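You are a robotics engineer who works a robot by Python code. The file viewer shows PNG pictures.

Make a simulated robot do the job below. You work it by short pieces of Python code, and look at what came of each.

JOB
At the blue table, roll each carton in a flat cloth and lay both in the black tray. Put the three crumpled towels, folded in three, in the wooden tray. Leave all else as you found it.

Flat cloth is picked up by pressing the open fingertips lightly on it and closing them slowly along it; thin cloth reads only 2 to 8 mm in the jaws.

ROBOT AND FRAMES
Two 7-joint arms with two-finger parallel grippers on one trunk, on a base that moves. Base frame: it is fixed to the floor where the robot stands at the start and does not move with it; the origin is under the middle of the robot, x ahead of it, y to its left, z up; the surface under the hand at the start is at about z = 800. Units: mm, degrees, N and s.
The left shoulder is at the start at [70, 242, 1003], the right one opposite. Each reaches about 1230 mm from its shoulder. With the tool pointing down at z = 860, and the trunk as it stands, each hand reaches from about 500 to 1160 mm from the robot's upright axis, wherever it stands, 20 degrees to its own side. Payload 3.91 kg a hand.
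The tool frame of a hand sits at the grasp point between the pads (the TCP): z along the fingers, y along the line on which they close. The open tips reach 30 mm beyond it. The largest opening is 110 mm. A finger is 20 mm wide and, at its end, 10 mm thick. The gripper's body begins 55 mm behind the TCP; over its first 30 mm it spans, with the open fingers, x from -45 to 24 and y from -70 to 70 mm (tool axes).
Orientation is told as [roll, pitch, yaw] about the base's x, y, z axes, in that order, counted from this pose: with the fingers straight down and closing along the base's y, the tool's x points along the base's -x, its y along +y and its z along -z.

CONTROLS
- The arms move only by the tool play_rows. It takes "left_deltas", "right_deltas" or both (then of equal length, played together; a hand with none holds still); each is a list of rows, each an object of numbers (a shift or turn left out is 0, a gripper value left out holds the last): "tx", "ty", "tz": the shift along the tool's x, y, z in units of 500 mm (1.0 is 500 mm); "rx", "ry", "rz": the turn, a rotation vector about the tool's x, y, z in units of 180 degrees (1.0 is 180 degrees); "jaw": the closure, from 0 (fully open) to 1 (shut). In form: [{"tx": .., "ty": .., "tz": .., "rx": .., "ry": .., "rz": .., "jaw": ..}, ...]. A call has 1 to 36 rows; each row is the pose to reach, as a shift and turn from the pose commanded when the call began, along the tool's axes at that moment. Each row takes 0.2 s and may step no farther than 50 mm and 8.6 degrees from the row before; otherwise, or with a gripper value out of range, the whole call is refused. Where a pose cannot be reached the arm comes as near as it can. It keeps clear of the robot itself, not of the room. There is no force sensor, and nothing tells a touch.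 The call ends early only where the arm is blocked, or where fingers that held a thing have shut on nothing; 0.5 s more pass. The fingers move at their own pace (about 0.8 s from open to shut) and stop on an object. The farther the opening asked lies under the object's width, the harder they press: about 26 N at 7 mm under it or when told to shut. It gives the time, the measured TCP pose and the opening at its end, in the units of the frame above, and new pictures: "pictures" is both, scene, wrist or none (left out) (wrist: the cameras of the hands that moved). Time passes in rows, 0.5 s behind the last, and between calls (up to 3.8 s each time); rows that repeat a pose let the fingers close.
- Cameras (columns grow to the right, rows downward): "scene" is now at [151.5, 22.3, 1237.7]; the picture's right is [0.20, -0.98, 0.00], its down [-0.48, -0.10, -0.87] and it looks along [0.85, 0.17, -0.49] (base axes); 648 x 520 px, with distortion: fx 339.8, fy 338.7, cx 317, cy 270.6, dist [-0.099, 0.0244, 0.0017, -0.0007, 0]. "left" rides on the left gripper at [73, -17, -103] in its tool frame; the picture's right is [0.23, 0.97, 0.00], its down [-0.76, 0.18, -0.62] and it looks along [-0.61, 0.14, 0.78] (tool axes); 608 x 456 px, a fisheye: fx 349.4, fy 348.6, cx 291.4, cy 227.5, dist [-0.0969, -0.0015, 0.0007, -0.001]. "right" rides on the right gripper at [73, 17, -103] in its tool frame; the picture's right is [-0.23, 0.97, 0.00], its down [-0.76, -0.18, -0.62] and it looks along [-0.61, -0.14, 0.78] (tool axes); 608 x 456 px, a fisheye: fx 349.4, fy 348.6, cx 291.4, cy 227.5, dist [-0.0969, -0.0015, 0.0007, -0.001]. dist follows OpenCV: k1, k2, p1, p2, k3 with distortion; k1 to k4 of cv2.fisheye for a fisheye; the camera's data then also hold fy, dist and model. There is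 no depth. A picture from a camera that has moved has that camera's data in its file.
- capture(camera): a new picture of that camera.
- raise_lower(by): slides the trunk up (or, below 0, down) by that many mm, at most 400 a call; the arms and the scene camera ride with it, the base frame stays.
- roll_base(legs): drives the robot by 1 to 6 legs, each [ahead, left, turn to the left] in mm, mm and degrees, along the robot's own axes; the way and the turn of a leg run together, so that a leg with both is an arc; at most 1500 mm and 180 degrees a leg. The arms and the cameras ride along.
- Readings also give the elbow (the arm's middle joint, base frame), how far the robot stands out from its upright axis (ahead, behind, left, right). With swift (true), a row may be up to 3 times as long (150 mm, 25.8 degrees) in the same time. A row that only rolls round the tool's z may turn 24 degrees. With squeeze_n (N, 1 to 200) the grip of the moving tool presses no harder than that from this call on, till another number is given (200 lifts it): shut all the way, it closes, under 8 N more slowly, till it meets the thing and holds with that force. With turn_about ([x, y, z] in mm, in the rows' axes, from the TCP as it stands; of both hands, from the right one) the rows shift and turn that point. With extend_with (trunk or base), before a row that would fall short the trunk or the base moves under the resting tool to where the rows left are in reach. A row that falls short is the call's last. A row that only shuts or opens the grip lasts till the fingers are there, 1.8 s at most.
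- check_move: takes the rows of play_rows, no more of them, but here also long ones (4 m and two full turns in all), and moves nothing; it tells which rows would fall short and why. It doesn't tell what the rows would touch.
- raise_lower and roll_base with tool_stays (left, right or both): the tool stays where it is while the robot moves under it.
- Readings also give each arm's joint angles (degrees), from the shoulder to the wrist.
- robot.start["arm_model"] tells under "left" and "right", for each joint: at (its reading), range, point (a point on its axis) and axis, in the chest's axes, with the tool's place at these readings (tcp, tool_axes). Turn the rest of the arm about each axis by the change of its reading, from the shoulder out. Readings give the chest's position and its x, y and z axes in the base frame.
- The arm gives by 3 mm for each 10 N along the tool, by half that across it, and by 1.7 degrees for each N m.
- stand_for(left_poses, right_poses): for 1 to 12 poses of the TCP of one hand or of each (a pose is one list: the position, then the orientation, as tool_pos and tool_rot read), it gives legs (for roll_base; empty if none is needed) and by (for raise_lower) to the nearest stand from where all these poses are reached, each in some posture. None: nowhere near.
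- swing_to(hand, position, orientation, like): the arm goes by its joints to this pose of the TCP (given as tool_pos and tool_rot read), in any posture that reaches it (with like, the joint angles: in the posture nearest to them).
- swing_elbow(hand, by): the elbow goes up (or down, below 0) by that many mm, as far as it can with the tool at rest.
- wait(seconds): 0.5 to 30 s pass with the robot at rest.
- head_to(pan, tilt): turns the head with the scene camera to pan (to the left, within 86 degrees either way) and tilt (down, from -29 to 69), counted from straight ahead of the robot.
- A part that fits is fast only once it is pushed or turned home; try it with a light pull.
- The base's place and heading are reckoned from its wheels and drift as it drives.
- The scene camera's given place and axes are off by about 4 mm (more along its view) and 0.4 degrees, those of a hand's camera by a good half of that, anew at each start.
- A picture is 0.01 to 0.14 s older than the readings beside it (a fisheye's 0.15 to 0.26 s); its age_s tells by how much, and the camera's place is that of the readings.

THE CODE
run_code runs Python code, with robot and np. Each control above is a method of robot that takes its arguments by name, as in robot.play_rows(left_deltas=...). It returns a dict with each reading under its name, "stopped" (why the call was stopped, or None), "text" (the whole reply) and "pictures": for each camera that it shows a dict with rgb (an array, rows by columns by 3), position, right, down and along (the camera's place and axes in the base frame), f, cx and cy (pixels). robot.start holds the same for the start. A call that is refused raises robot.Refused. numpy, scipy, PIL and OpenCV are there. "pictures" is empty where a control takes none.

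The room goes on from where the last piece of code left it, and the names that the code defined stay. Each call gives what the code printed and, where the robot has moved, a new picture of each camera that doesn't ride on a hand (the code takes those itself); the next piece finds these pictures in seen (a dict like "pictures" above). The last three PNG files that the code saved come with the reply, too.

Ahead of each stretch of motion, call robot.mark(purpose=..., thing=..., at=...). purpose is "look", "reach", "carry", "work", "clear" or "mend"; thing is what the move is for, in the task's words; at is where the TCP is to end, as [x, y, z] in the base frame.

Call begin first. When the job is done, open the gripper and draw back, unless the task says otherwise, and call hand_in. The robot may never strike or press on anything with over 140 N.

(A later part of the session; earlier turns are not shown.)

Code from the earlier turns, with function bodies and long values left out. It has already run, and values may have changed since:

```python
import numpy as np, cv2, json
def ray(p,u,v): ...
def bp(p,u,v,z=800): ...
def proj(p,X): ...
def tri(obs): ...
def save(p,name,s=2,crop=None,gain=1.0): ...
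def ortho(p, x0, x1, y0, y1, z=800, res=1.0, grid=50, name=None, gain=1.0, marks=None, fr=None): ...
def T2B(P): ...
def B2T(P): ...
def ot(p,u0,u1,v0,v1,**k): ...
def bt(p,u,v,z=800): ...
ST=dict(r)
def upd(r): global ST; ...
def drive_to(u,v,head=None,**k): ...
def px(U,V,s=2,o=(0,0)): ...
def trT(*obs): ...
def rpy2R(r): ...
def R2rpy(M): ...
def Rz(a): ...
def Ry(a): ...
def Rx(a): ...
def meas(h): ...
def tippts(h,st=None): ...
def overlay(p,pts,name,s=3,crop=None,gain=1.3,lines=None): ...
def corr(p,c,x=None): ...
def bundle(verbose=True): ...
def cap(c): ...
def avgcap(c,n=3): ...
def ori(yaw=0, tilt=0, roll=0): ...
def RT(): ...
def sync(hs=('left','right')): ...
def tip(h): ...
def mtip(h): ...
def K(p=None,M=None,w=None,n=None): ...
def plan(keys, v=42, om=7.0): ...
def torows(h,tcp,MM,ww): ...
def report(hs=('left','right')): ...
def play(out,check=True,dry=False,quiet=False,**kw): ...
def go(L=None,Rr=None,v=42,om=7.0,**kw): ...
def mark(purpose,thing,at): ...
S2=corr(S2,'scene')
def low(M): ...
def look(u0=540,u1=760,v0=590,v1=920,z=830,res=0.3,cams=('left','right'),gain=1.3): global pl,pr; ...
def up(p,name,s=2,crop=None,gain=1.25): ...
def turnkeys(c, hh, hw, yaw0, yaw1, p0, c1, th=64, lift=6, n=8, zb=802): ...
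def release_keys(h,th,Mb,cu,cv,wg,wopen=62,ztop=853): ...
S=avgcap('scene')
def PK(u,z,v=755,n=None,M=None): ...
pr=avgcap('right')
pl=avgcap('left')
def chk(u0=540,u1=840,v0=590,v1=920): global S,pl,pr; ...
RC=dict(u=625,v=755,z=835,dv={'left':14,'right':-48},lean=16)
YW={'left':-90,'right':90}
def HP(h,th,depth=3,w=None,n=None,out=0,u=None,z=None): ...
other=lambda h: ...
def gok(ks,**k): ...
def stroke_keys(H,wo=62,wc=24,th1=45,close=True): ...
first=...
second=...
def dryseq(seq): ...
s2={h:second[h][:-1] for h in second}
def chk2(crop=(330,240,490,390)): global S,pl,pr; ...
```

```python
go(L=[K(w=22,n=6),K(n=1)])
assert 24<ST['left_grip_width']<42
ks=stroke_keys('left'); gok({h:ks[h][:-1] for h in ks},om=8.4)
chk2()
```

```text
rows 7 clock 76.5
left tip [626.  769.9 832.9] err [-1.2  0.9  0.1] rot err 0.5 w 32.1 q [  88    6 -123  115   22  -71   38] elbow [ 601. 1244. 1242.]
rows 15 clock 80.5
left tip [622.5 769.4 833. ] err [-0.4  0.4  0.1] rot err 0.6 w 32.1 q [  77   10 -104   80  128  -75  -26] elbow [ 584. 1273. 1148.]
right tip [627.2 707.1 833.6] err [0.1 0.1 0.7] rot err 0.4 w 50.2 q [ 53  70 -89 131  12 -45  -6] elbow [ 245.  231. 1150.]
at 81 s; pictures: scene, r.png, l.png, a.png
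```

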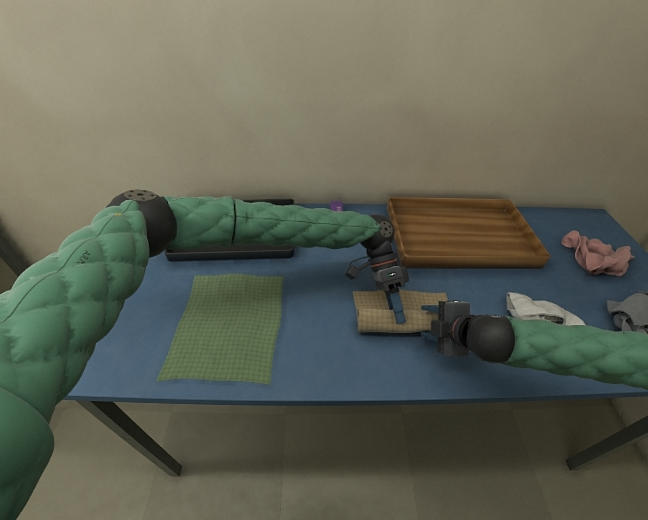

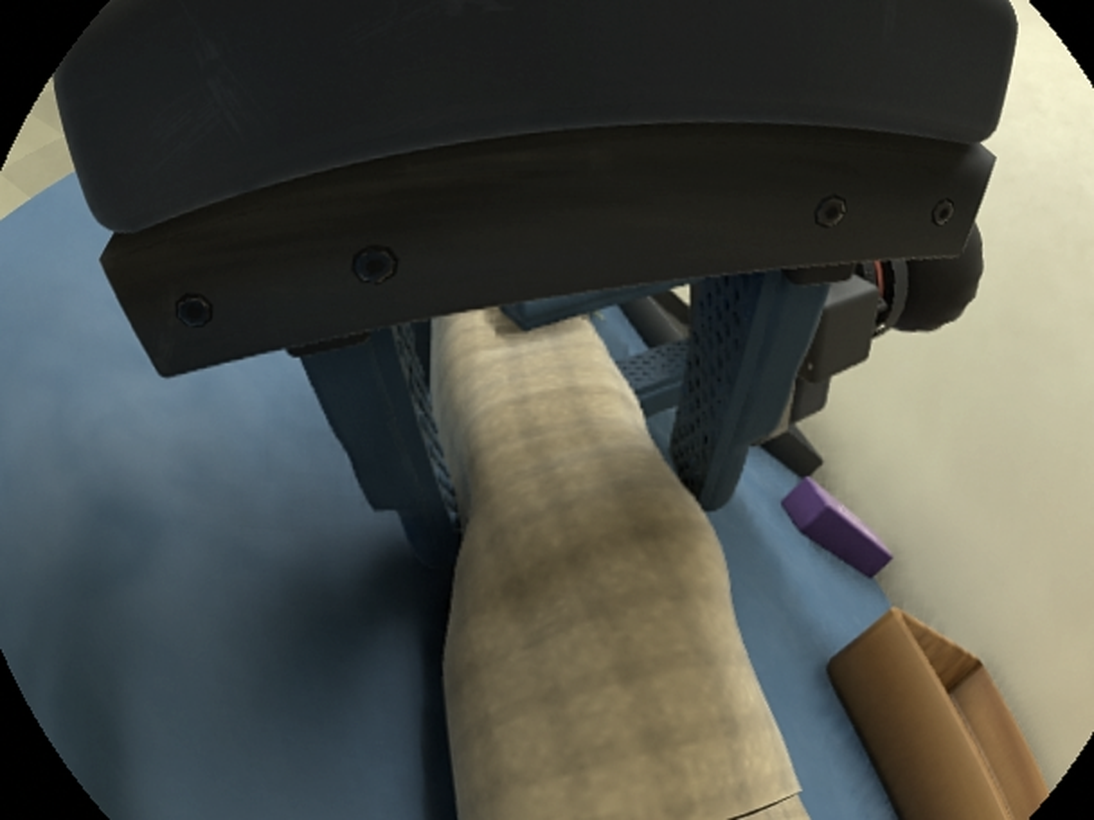

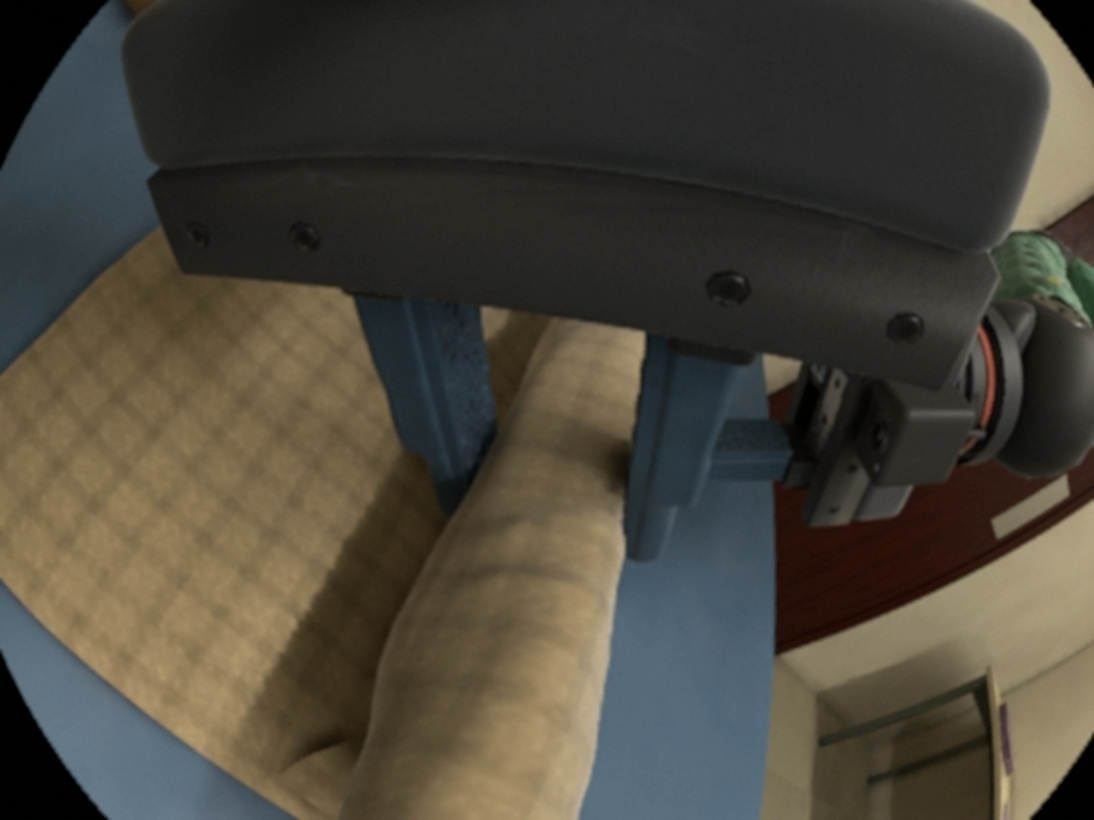

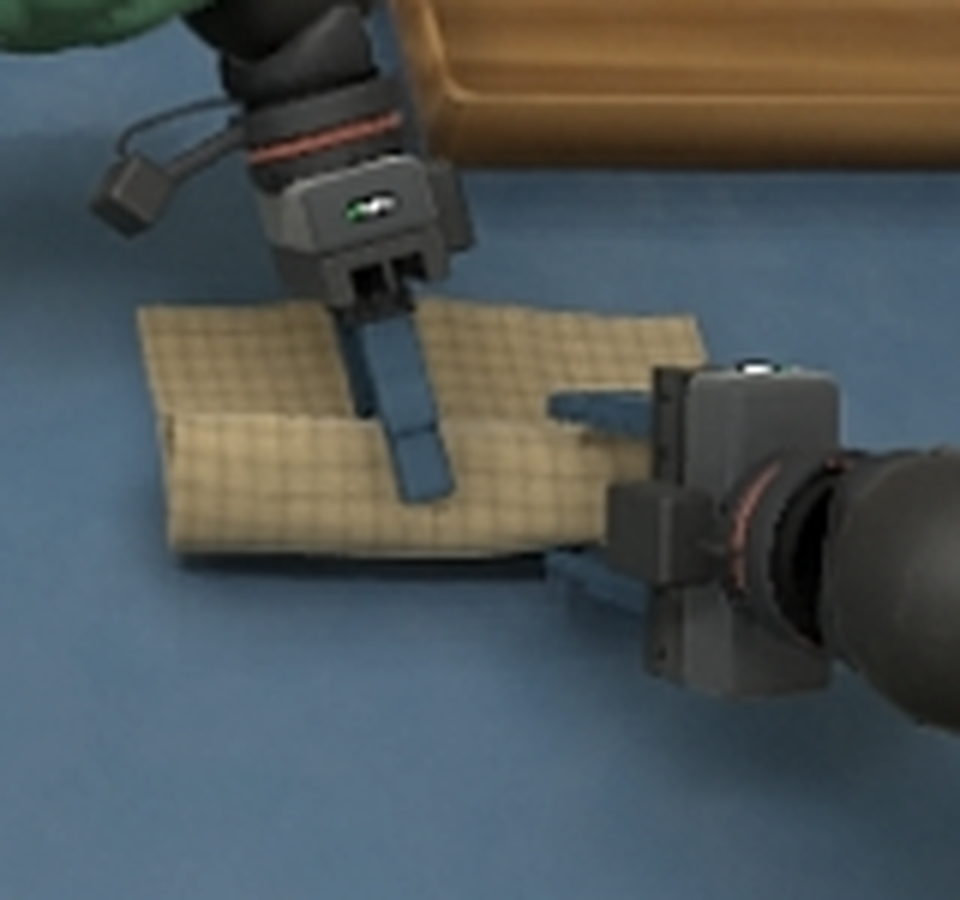

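```python
go(Rr=[K(w=24,n=6),K(n=1)])
assert 28<ST['right_grip_width']<50
ks=stroke_keys('right',wo=64); gok({h:ks[h][:-1] for h in ks},om=8.4)
chk2()
```

```text
rows 7 clock 82.9
right tip [626.7 707.1 833.9] err [-0.4  0.1  1. ] rot err 0.3 w 37.2 q [ 54  70 -89 131  12 -45  -6] elbow [ 246.  230. 1151.]
rows 15 clock 86.8
left tip [626.7 769.6 832.7] err [-0.5  0.6 -0.2] rot err 0.4 w 53.0 q [  90    5 -125  114   22  -70   41] elbow [ 602. 1231. 1260.]
right tip [622.9 707.4 834.3] err [-0.   0.4  1.5] rot err 0.4 w 37.2 q [ 70  52 -94  95 118 -92 -43] elbow [ 414.  329. 1155.]
at 87 s; pictures: scene, r.png, l.png, a.png
```

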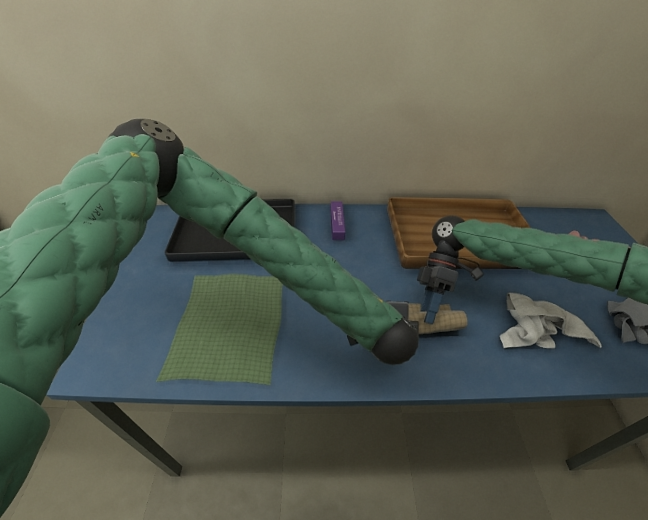

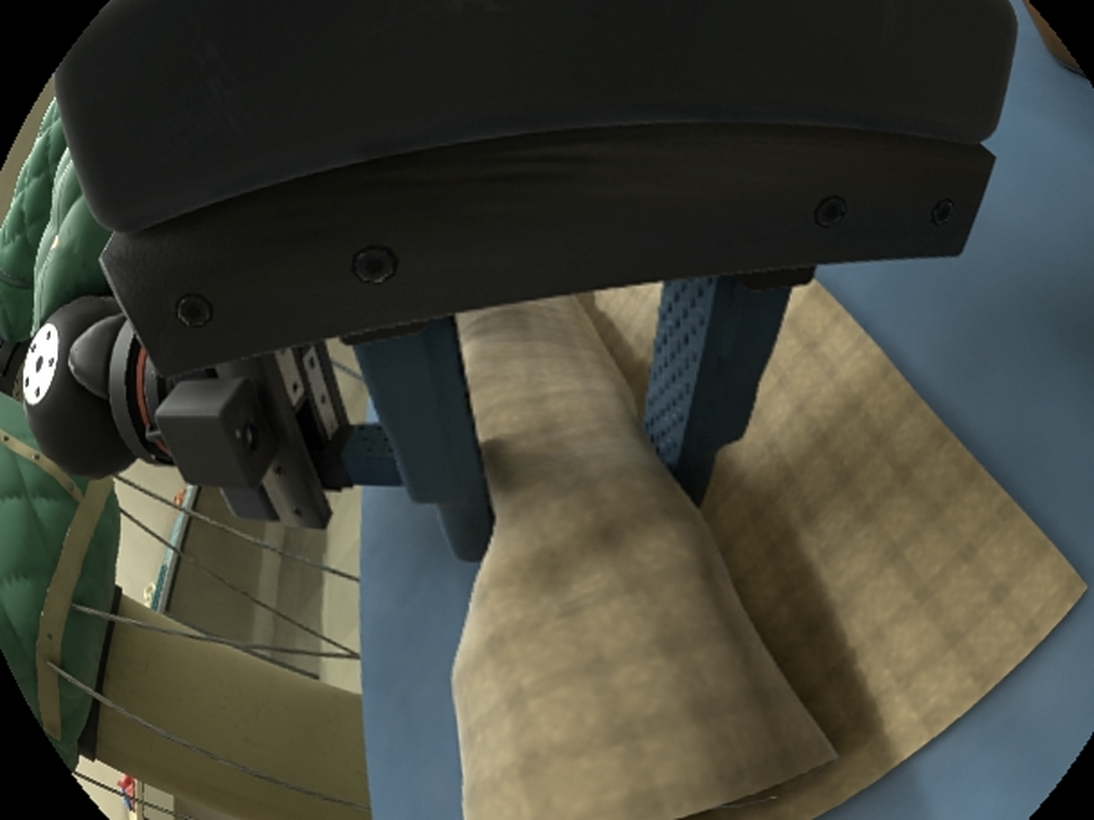

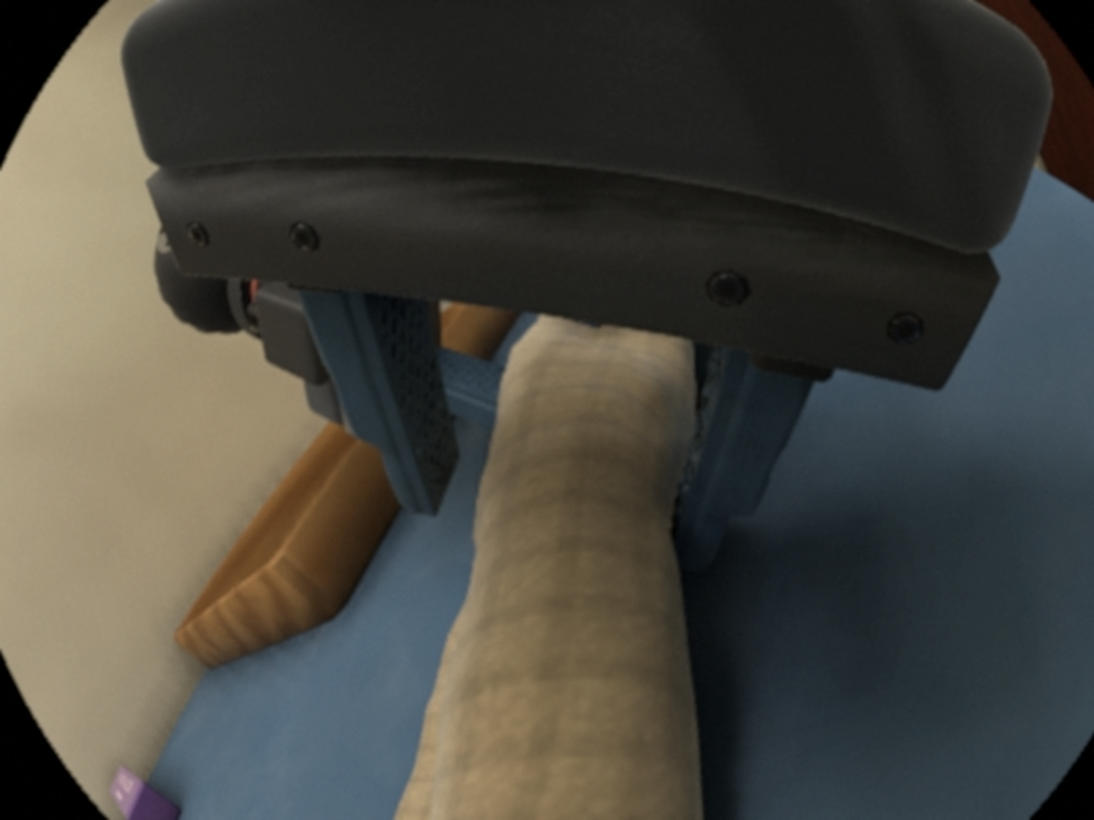

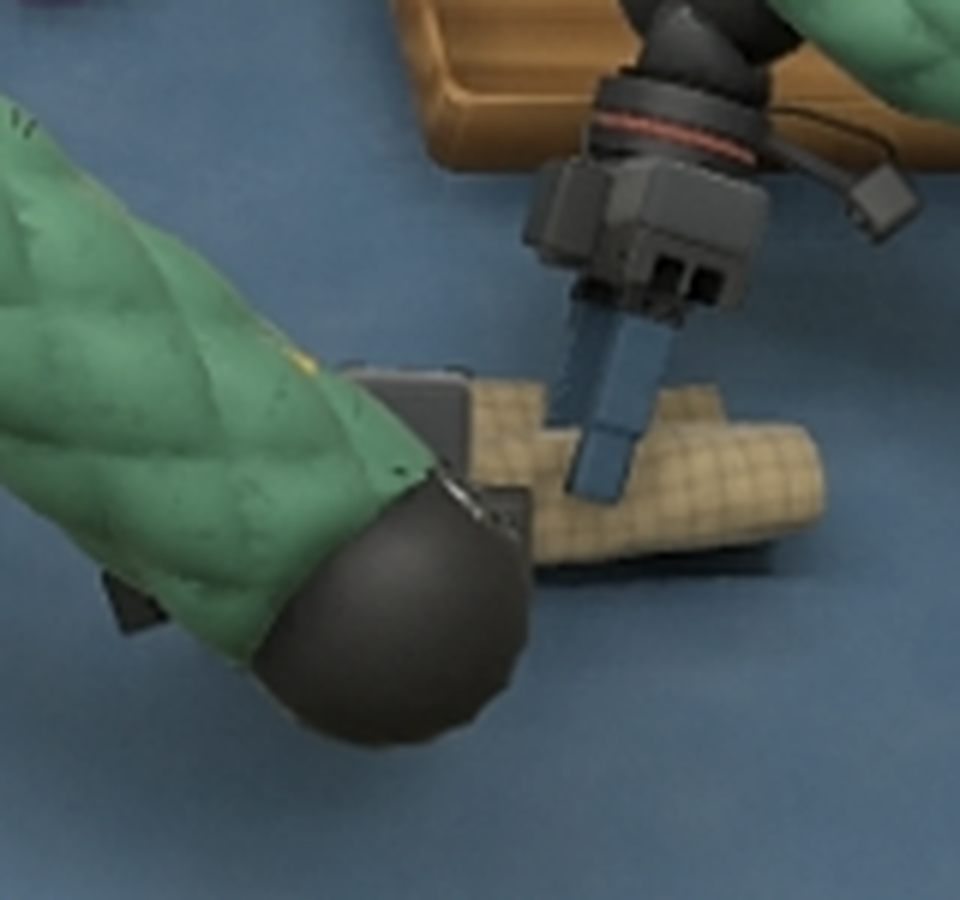

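```python
print('tail corner',bt(pr,*px(1216-1087/1.8*2,912-588/1.8*2),801).round())
go(L=[K(w=24,n=6),K(n=1)])
assert 26<ST['left_grip_width']<48
ks=stroke_keys('left',wo=66); gok({h:ks[h][:-1] for h in ks},om=8.4)
chk2()
```

```text
tail corner [700. 621. 801.]
rows 7 clock 89.2
left tip [626.4 769.8 832.7] err [-0.7  0.8 -0.2] rot err 0.4 w 32.6 q [  90    5 -125  114   22  -70   41] elbow [ 602. 1232. 1259.]
rows 15 clock 93.2
left tip [622.3 769.2 833.2] err [-0.6  0.2  0.3] rot err 0.3 w 32.6 q [  78   10 -105   79  130  -74  -26] elbow [ 586. 1271. 1155.]
right tip [627.3 707.1 834. ] err [0.2 0.1 1.1] rot err 0.2 w 54.1 q [ 55  70 -91 131  11 -45  -5] elbow [ 248.  231. 1153.]
at 93 s; pictures: scene, r.png, l.png, a.png
```

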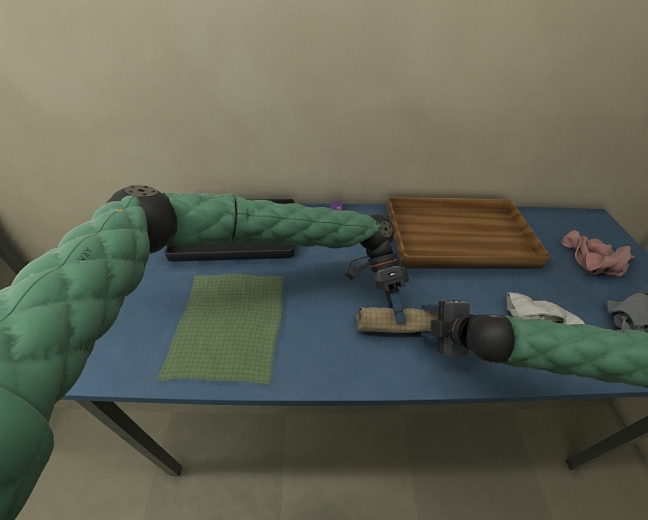

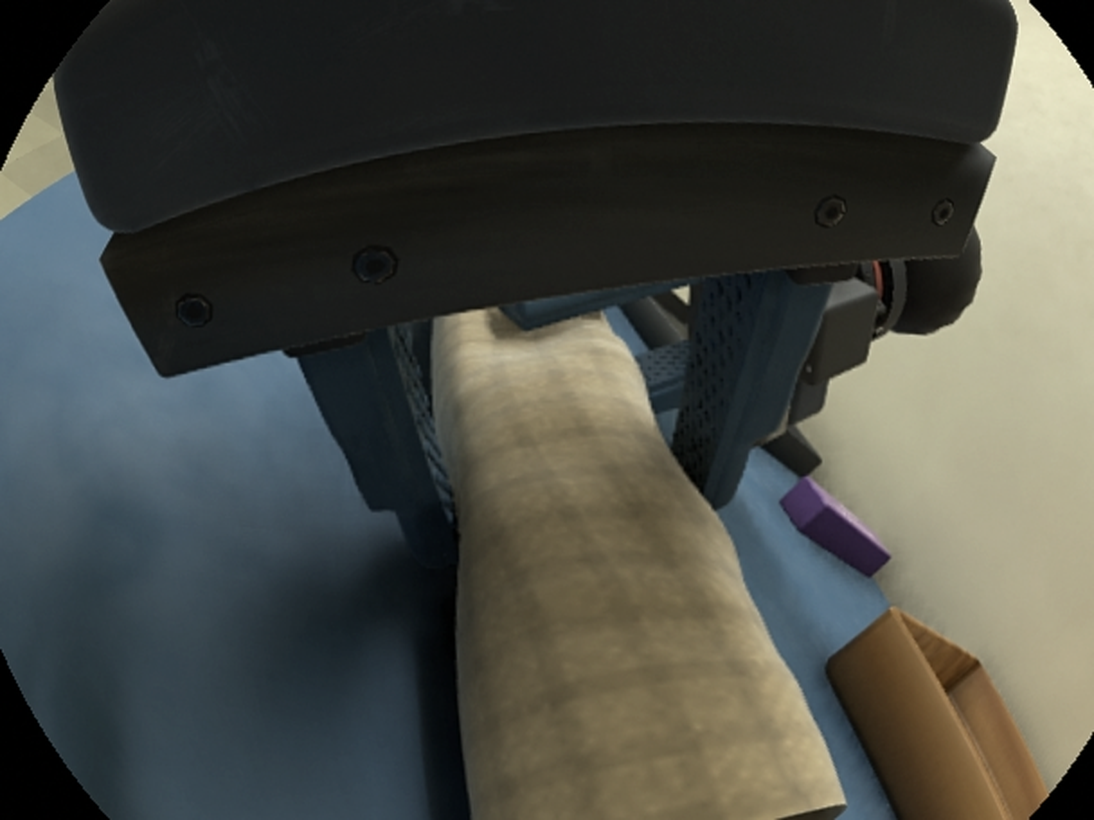

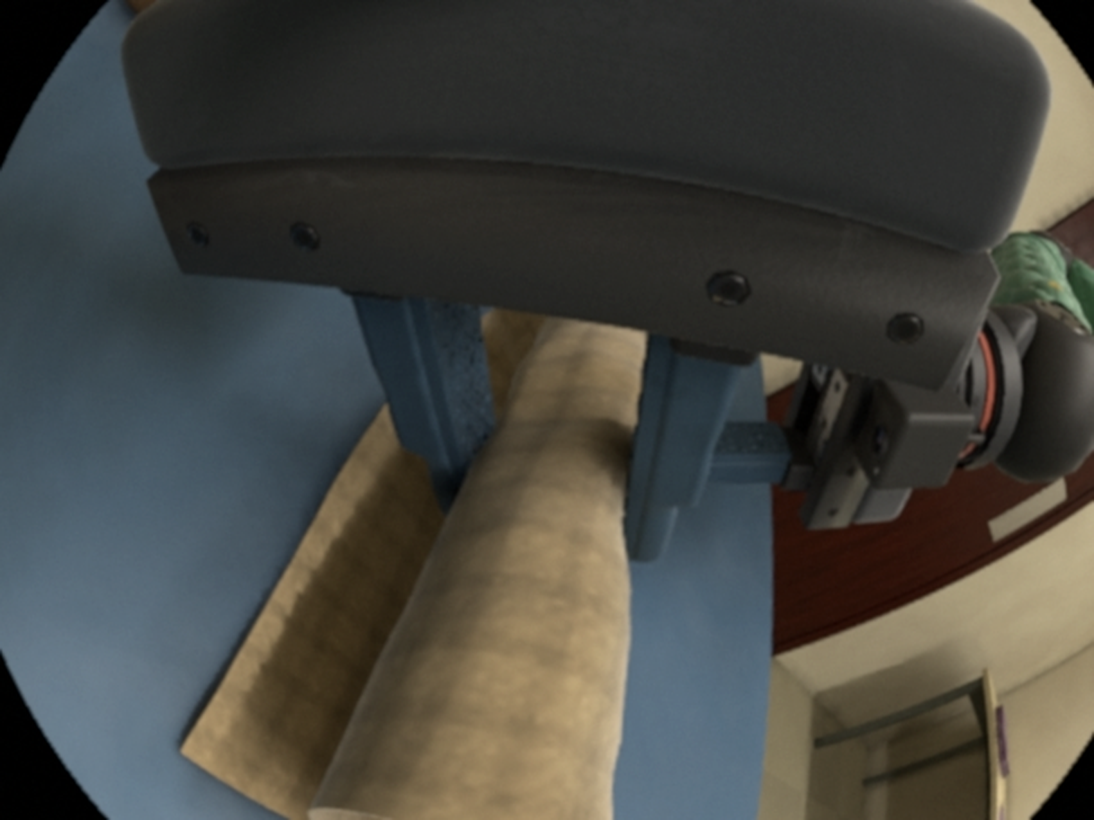

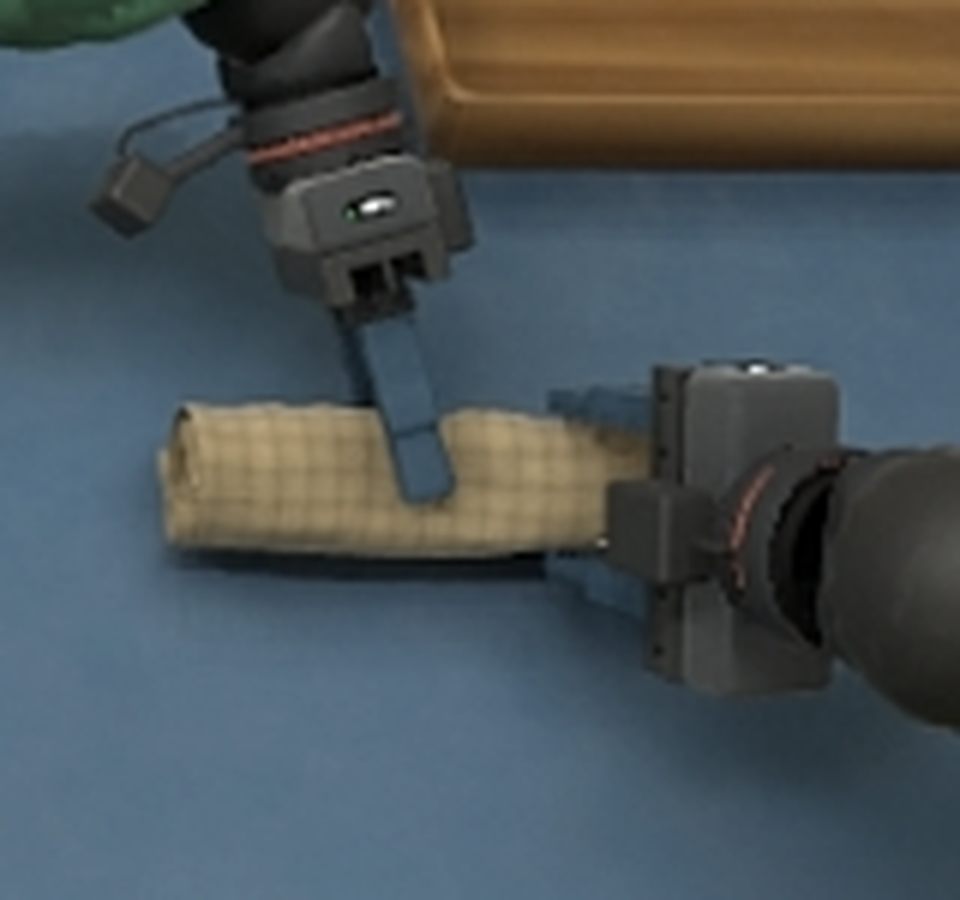

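```python
fl=lambda U,V,s=1.8:(607-((U+.5)/s-.5),455-((V+.5)/s-.5))
print('tail',bt(pl,*fl(182,750),801).round(),bt(pl,*fl(388,405),801).round())
go(Rr=[K(w=26,n=6),K(n=1)])
assert 28<ST['right_grip_width']<50
def finish_keys(H,wo=68,zc=828):
    F=other(H); ks={H:[HP(H,-45,n=1),HP(H,-45,n=1)],F:[HP(F,45,3,wo-12,1),HP(F,45,-10,wo,1)]}
    for i in range(1,7):
        f=i/6; z=RC['z']+(zc-RC['z'])*f
        ks[H].append(HP(H,-45+45*f,n=1,z=z)); ks[F].append(HP(F,45-45*f,-10-12*np.sin(np.pi*f*0.75),wo,1,out=3*f,z=z))
    ks[H].append(K(n=2)); ks[F].append(HP(F,0,5,wo-12,2,out=3,z=zc))
    return ks
gok(finish_keys('right'),om=8.4)
chk2()
```

```text
tail [661. 864. 801.] [664. 751. 801.]
rows 7 clock 95.8
right tip [626.9 707.2 833.6] err [-0.2  0.2  0.7] rot err 0.2 w 37.3 q [ 55  70 -91 131  11 -46  -5] elbow [ 248.  231. 1153.]
rows 10 clock 98.6
left tip [624.6 772.4 823.1] err [-0.4  0.4  0.1] rot err 0.5 w 58.5 q [  94    9 -121  102   86  -44    4] elbow [ 600. 1267. 1296.]
right tip [625.3 707.3 825.7] err [0.3 0.3 0.7] rot err 0.2 w 37.3 q [ 72  63 -96 118  81 -61 -35] elbow [ 333.  263. 1189.]
at 99 s; pictures: scene, r.png, l.png, a.png
```

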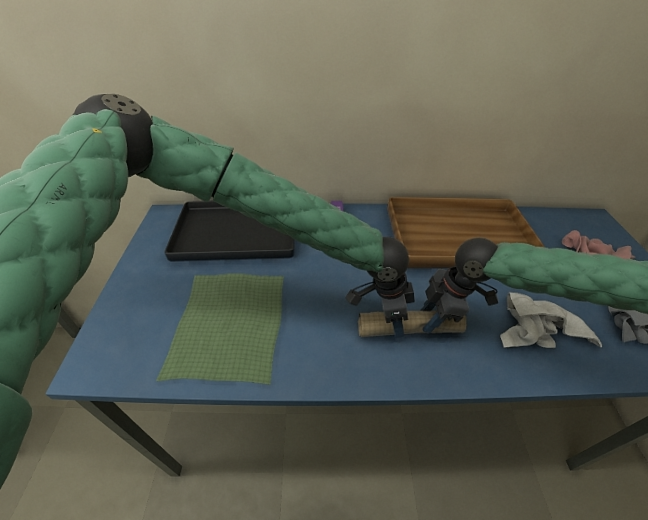

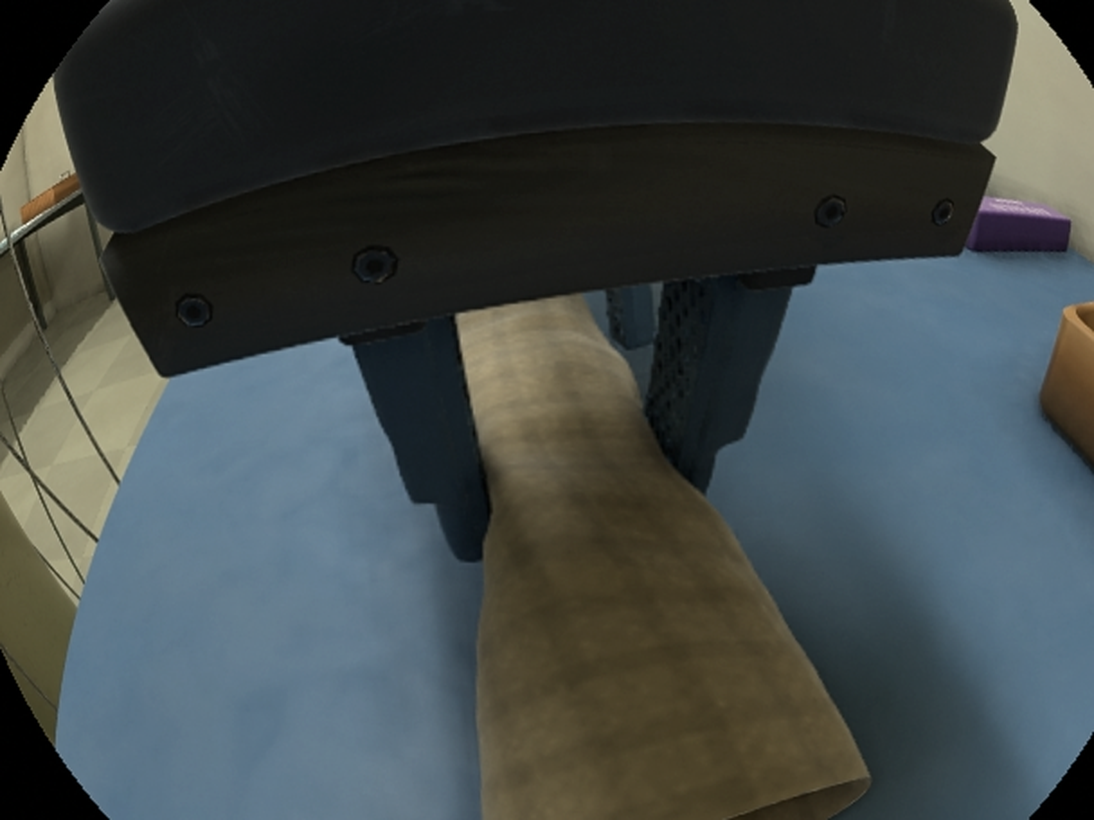

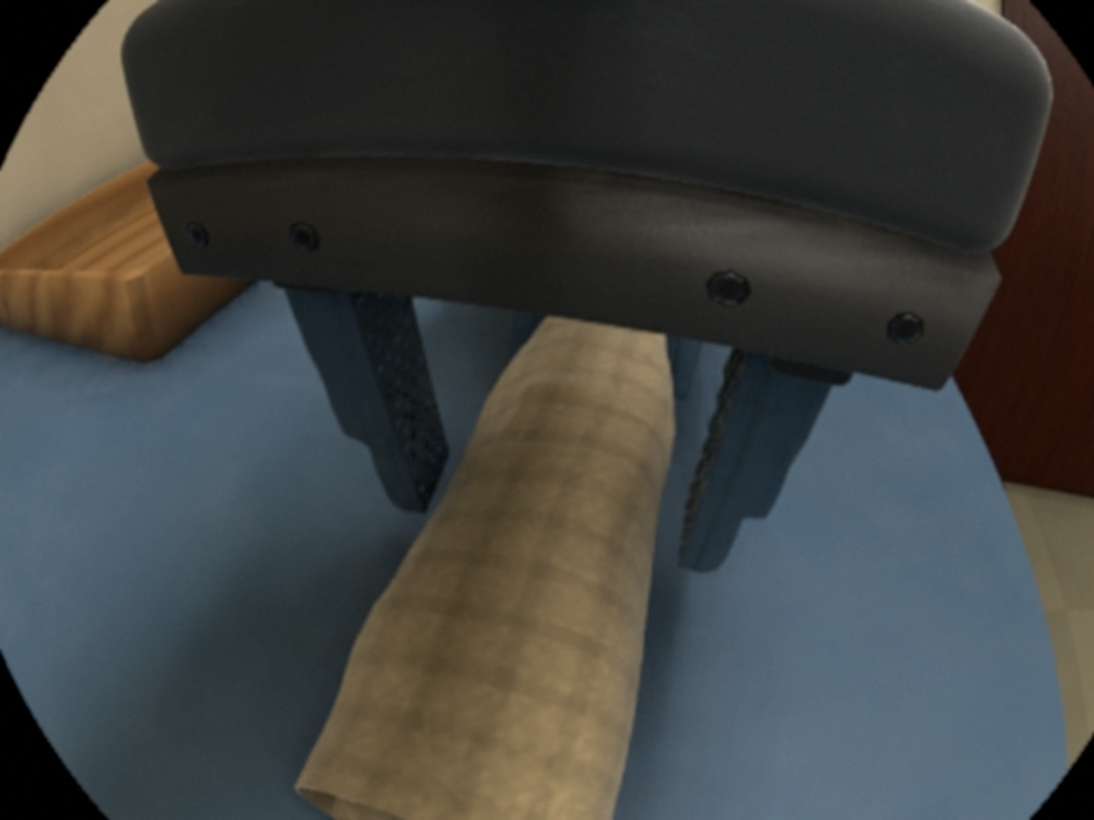

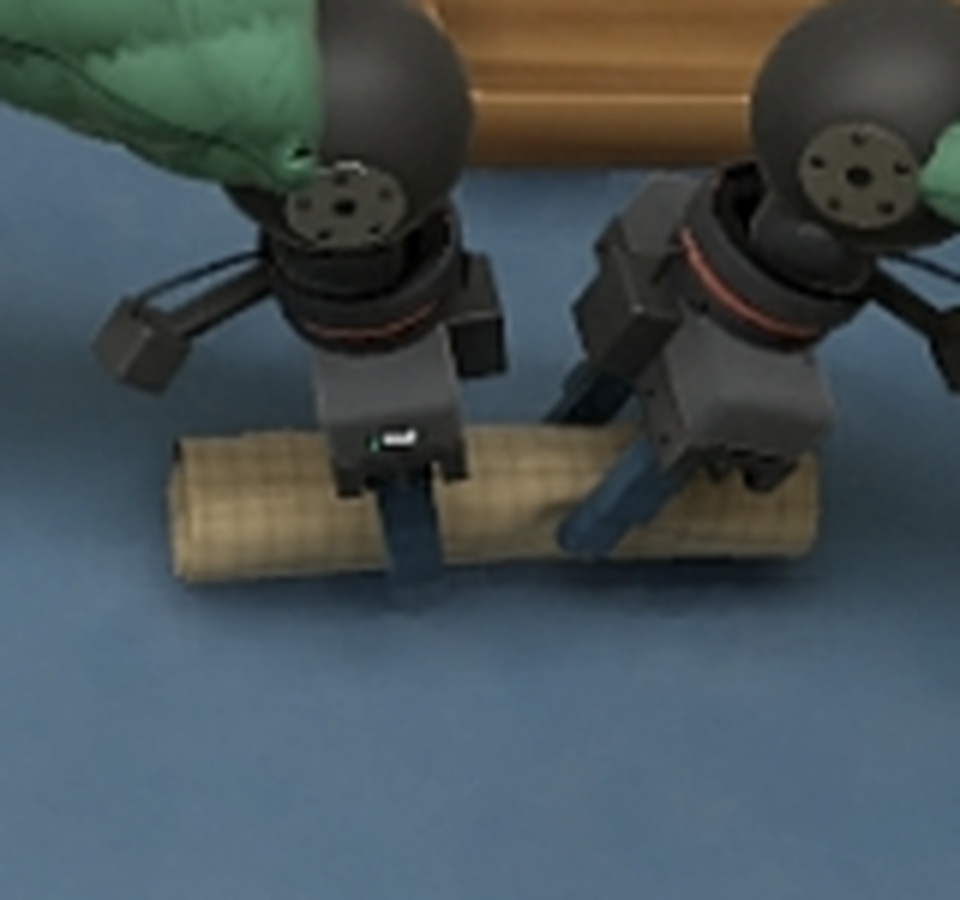

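```python
go(L=[K([625,772,820],None,48,n=2),K(w=26,n=5),K(n=1)])
assert 28<ST['left_grip_width']<50
ot(S2,820,1200,980,1480,z=832,res=0.5,grid=20,name='a.png',gain=2.0)
ML=ori(-87.5,16)
carryL=[K([622,780,870],n=3),K([800,1010,915],ori(-89,16)),K([1035,1245,895],ML),K([1056,1258,856],n=3),K([1040,1257,836],n=2),K([1014,1256,817],n=3)]
go(L=carryL,dry=True)
```

```text
rows 8 clock 101.3
left tip [624.8 772.5 819.9] err [-0.2  0.5 -0.1] rot err 0.4 w 37.4 q [  94    9 -121  102   85  -44    4] elbow [ 600. 1267. 1293.]
CHECK: 28 every row is in reach
at 101 s; pictures: scene, a.png
```

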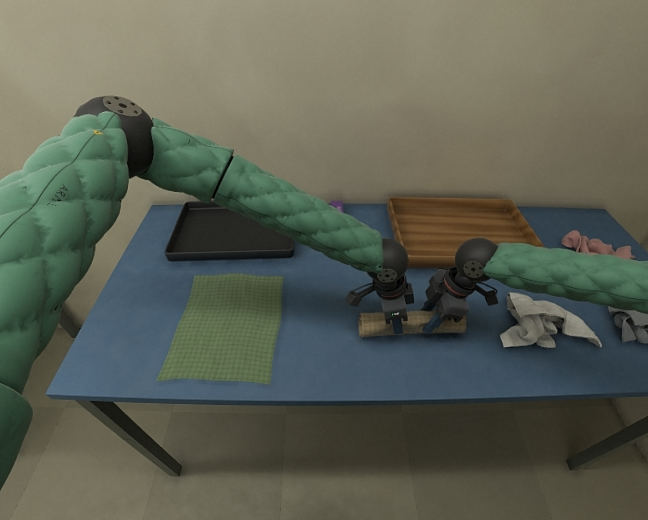

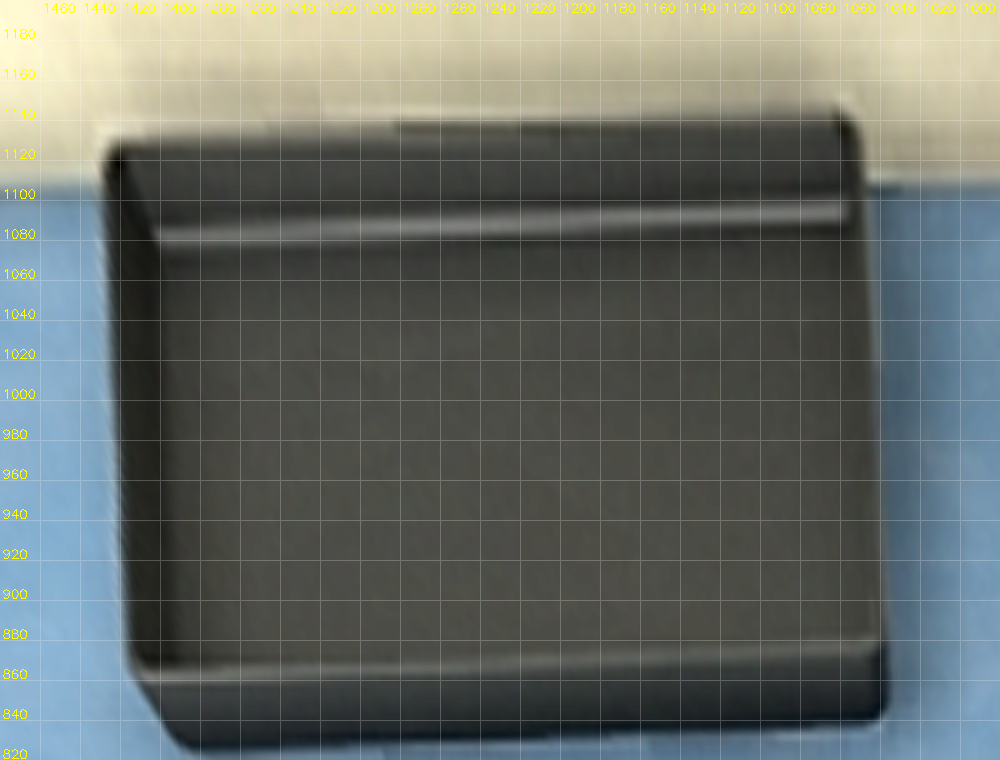

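```python
mark('carry','tan roll to the black tray',[1034,1260,818])
MPu=ori(0,14)
go(L=[K(n=2),K([623,782,868],n=3),K([800,1030,915],ori(-89,16)),K([1020,1245,905],ML),K([1068,1262,872],n=3)],
   Rr=[K(w=70,n=2),K([628,672,892],ori(85,16),70),K([700,670,940],ori(48,14),66),K([900,780,935],ori(12,14),64),K([975,850,905],MPu,62)])
S=avgcap('scene'); save(S,'a.png',s=6,crop=(160,160,400,280),gain=1.6)
pl=avgcap('left'); up(pl,'l.png',gain=1.6); pr=avgcap('right'); up(pr,'r.png')
```

```text
rows 25 clock 108.5
left tip [1067.7 1262.9  873.6] err [-0.3  0.9  1.6] rot err 0.1 w 37.3 q [  85   22 -107   36  119  -71  -80] elbow [ 569. 1390. 1222.]
right tip [974.8 849.9 907.8] err [-0.2 -0.1  2.8] rot err 0.3 w 61.4 q [ 79  29 -89  77  70 -74  51] elbow [ 551.  501. 1189.]
at 108 s; pictures: scene, a.png, l.png, r.png
```

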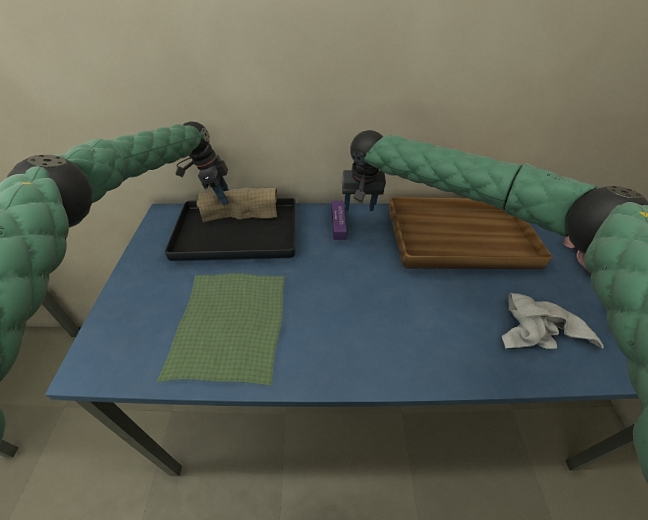

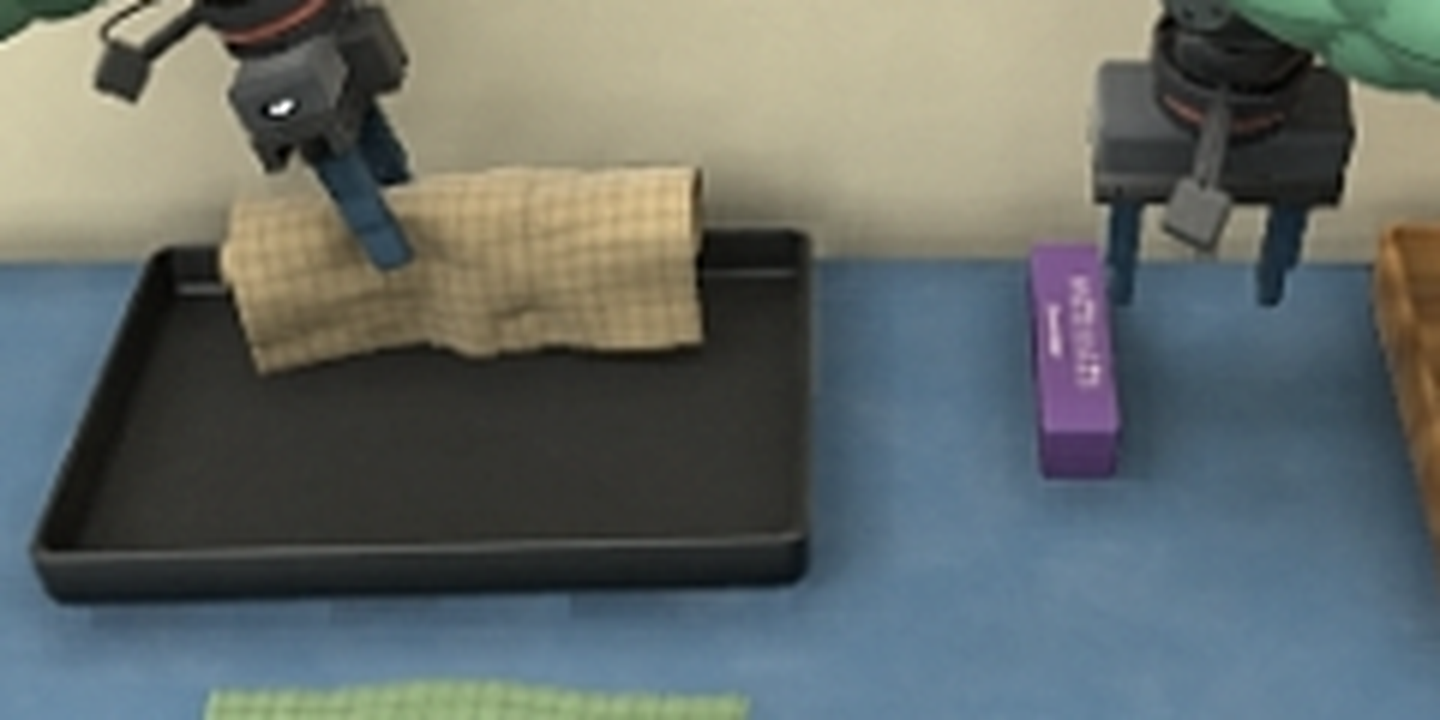

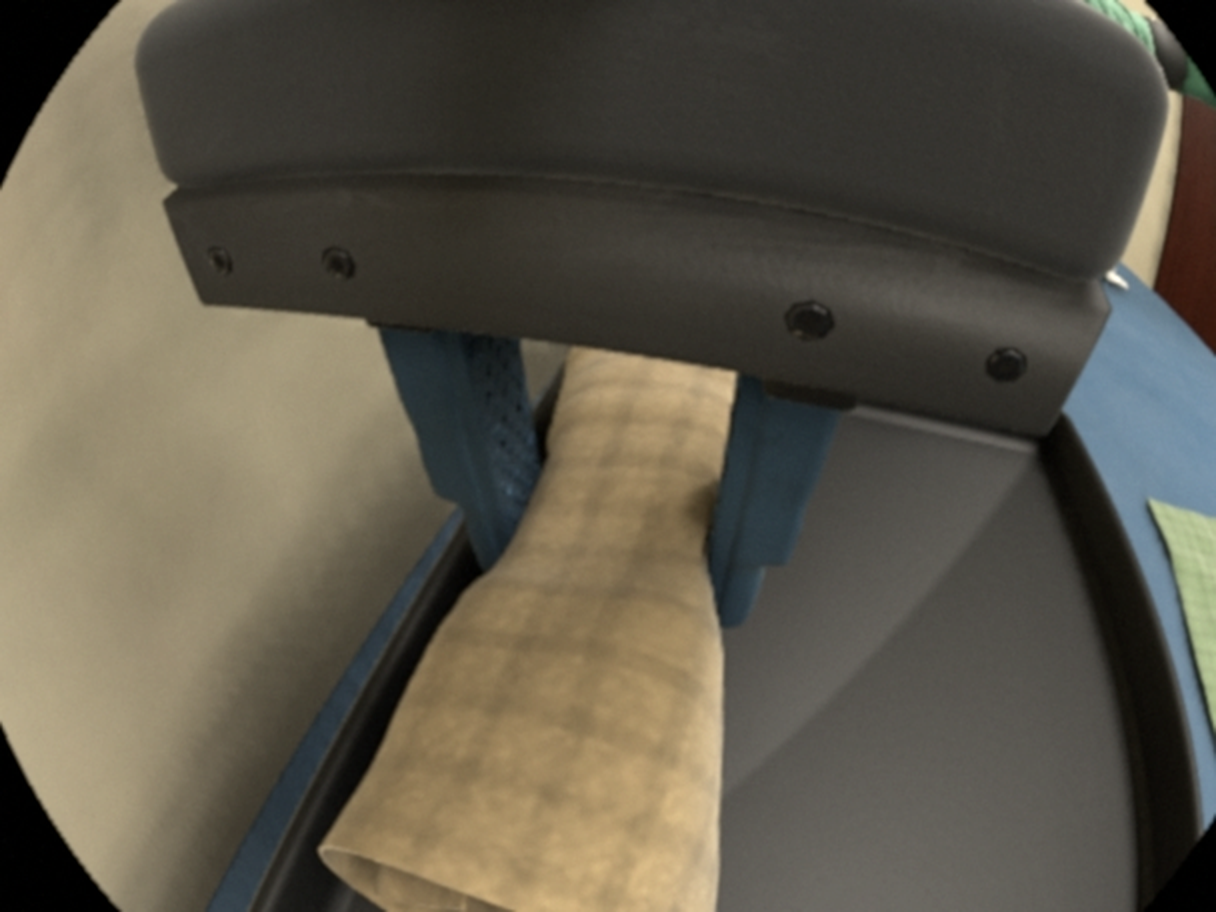

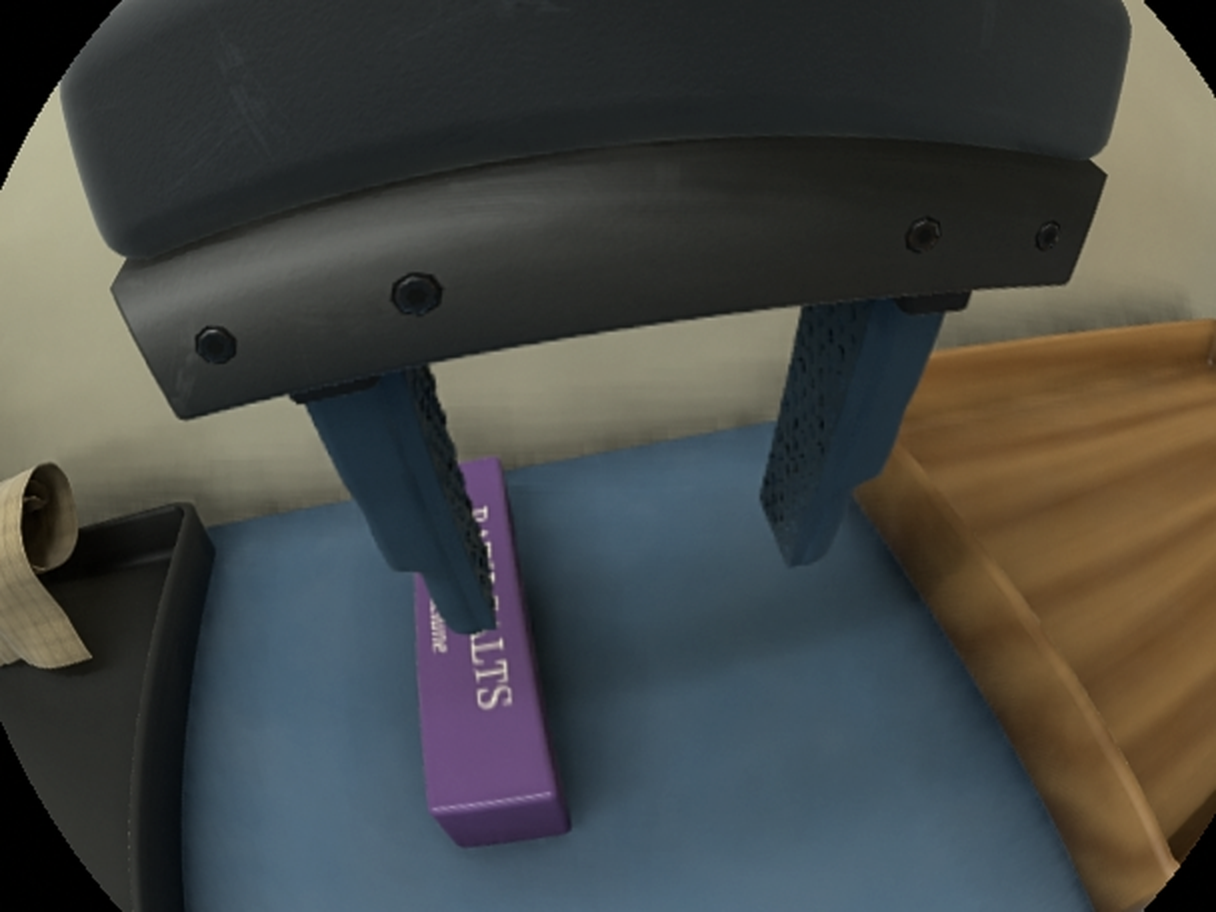

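```python
go(L=[K([1060,1262,858],n=2),K([1042,1261,838],n=2),K([1024,1260,819],n=3)])
S=avgcap('scene'); save(S,'a.png',s=6,crop=(160,160,400,280),gain=1.6)
pl=avgcap('left'); up(pl,'l.png',gain=1.6); pr=avgcap('right'); up(pr,'r.png',s=6,crop=(0,220,160,400),gain=1.6)
for n,q,z in [('nTL',(432,808),833),('nTR',(553,795),833),('fTR',(499,459),833),('nBR',(570,832),800),('nBL',(462,846),800)]: print(n,bt(pr,*fl(*q,2),z).round(1))
```

```text
rows 7 clock 110.3
left tip [1024.8 1261.1  821.4] err [0.8 1.1 2.4] rot err 0.2 w 37.4 q [  84   28 -109   48  117  -64  -75] elbow [ 550. 1435. 1211.]
nTL [959.5 917.9 833. ]
nTR [958.7 881.6 833. ]
fTR [1121.1  882.1  833. ]
nBR [958.7 881.2 800. ]
nBL [958.7 918.  800. ]
at 110 s; pictures: scene, a.png, l.png, r.png
```

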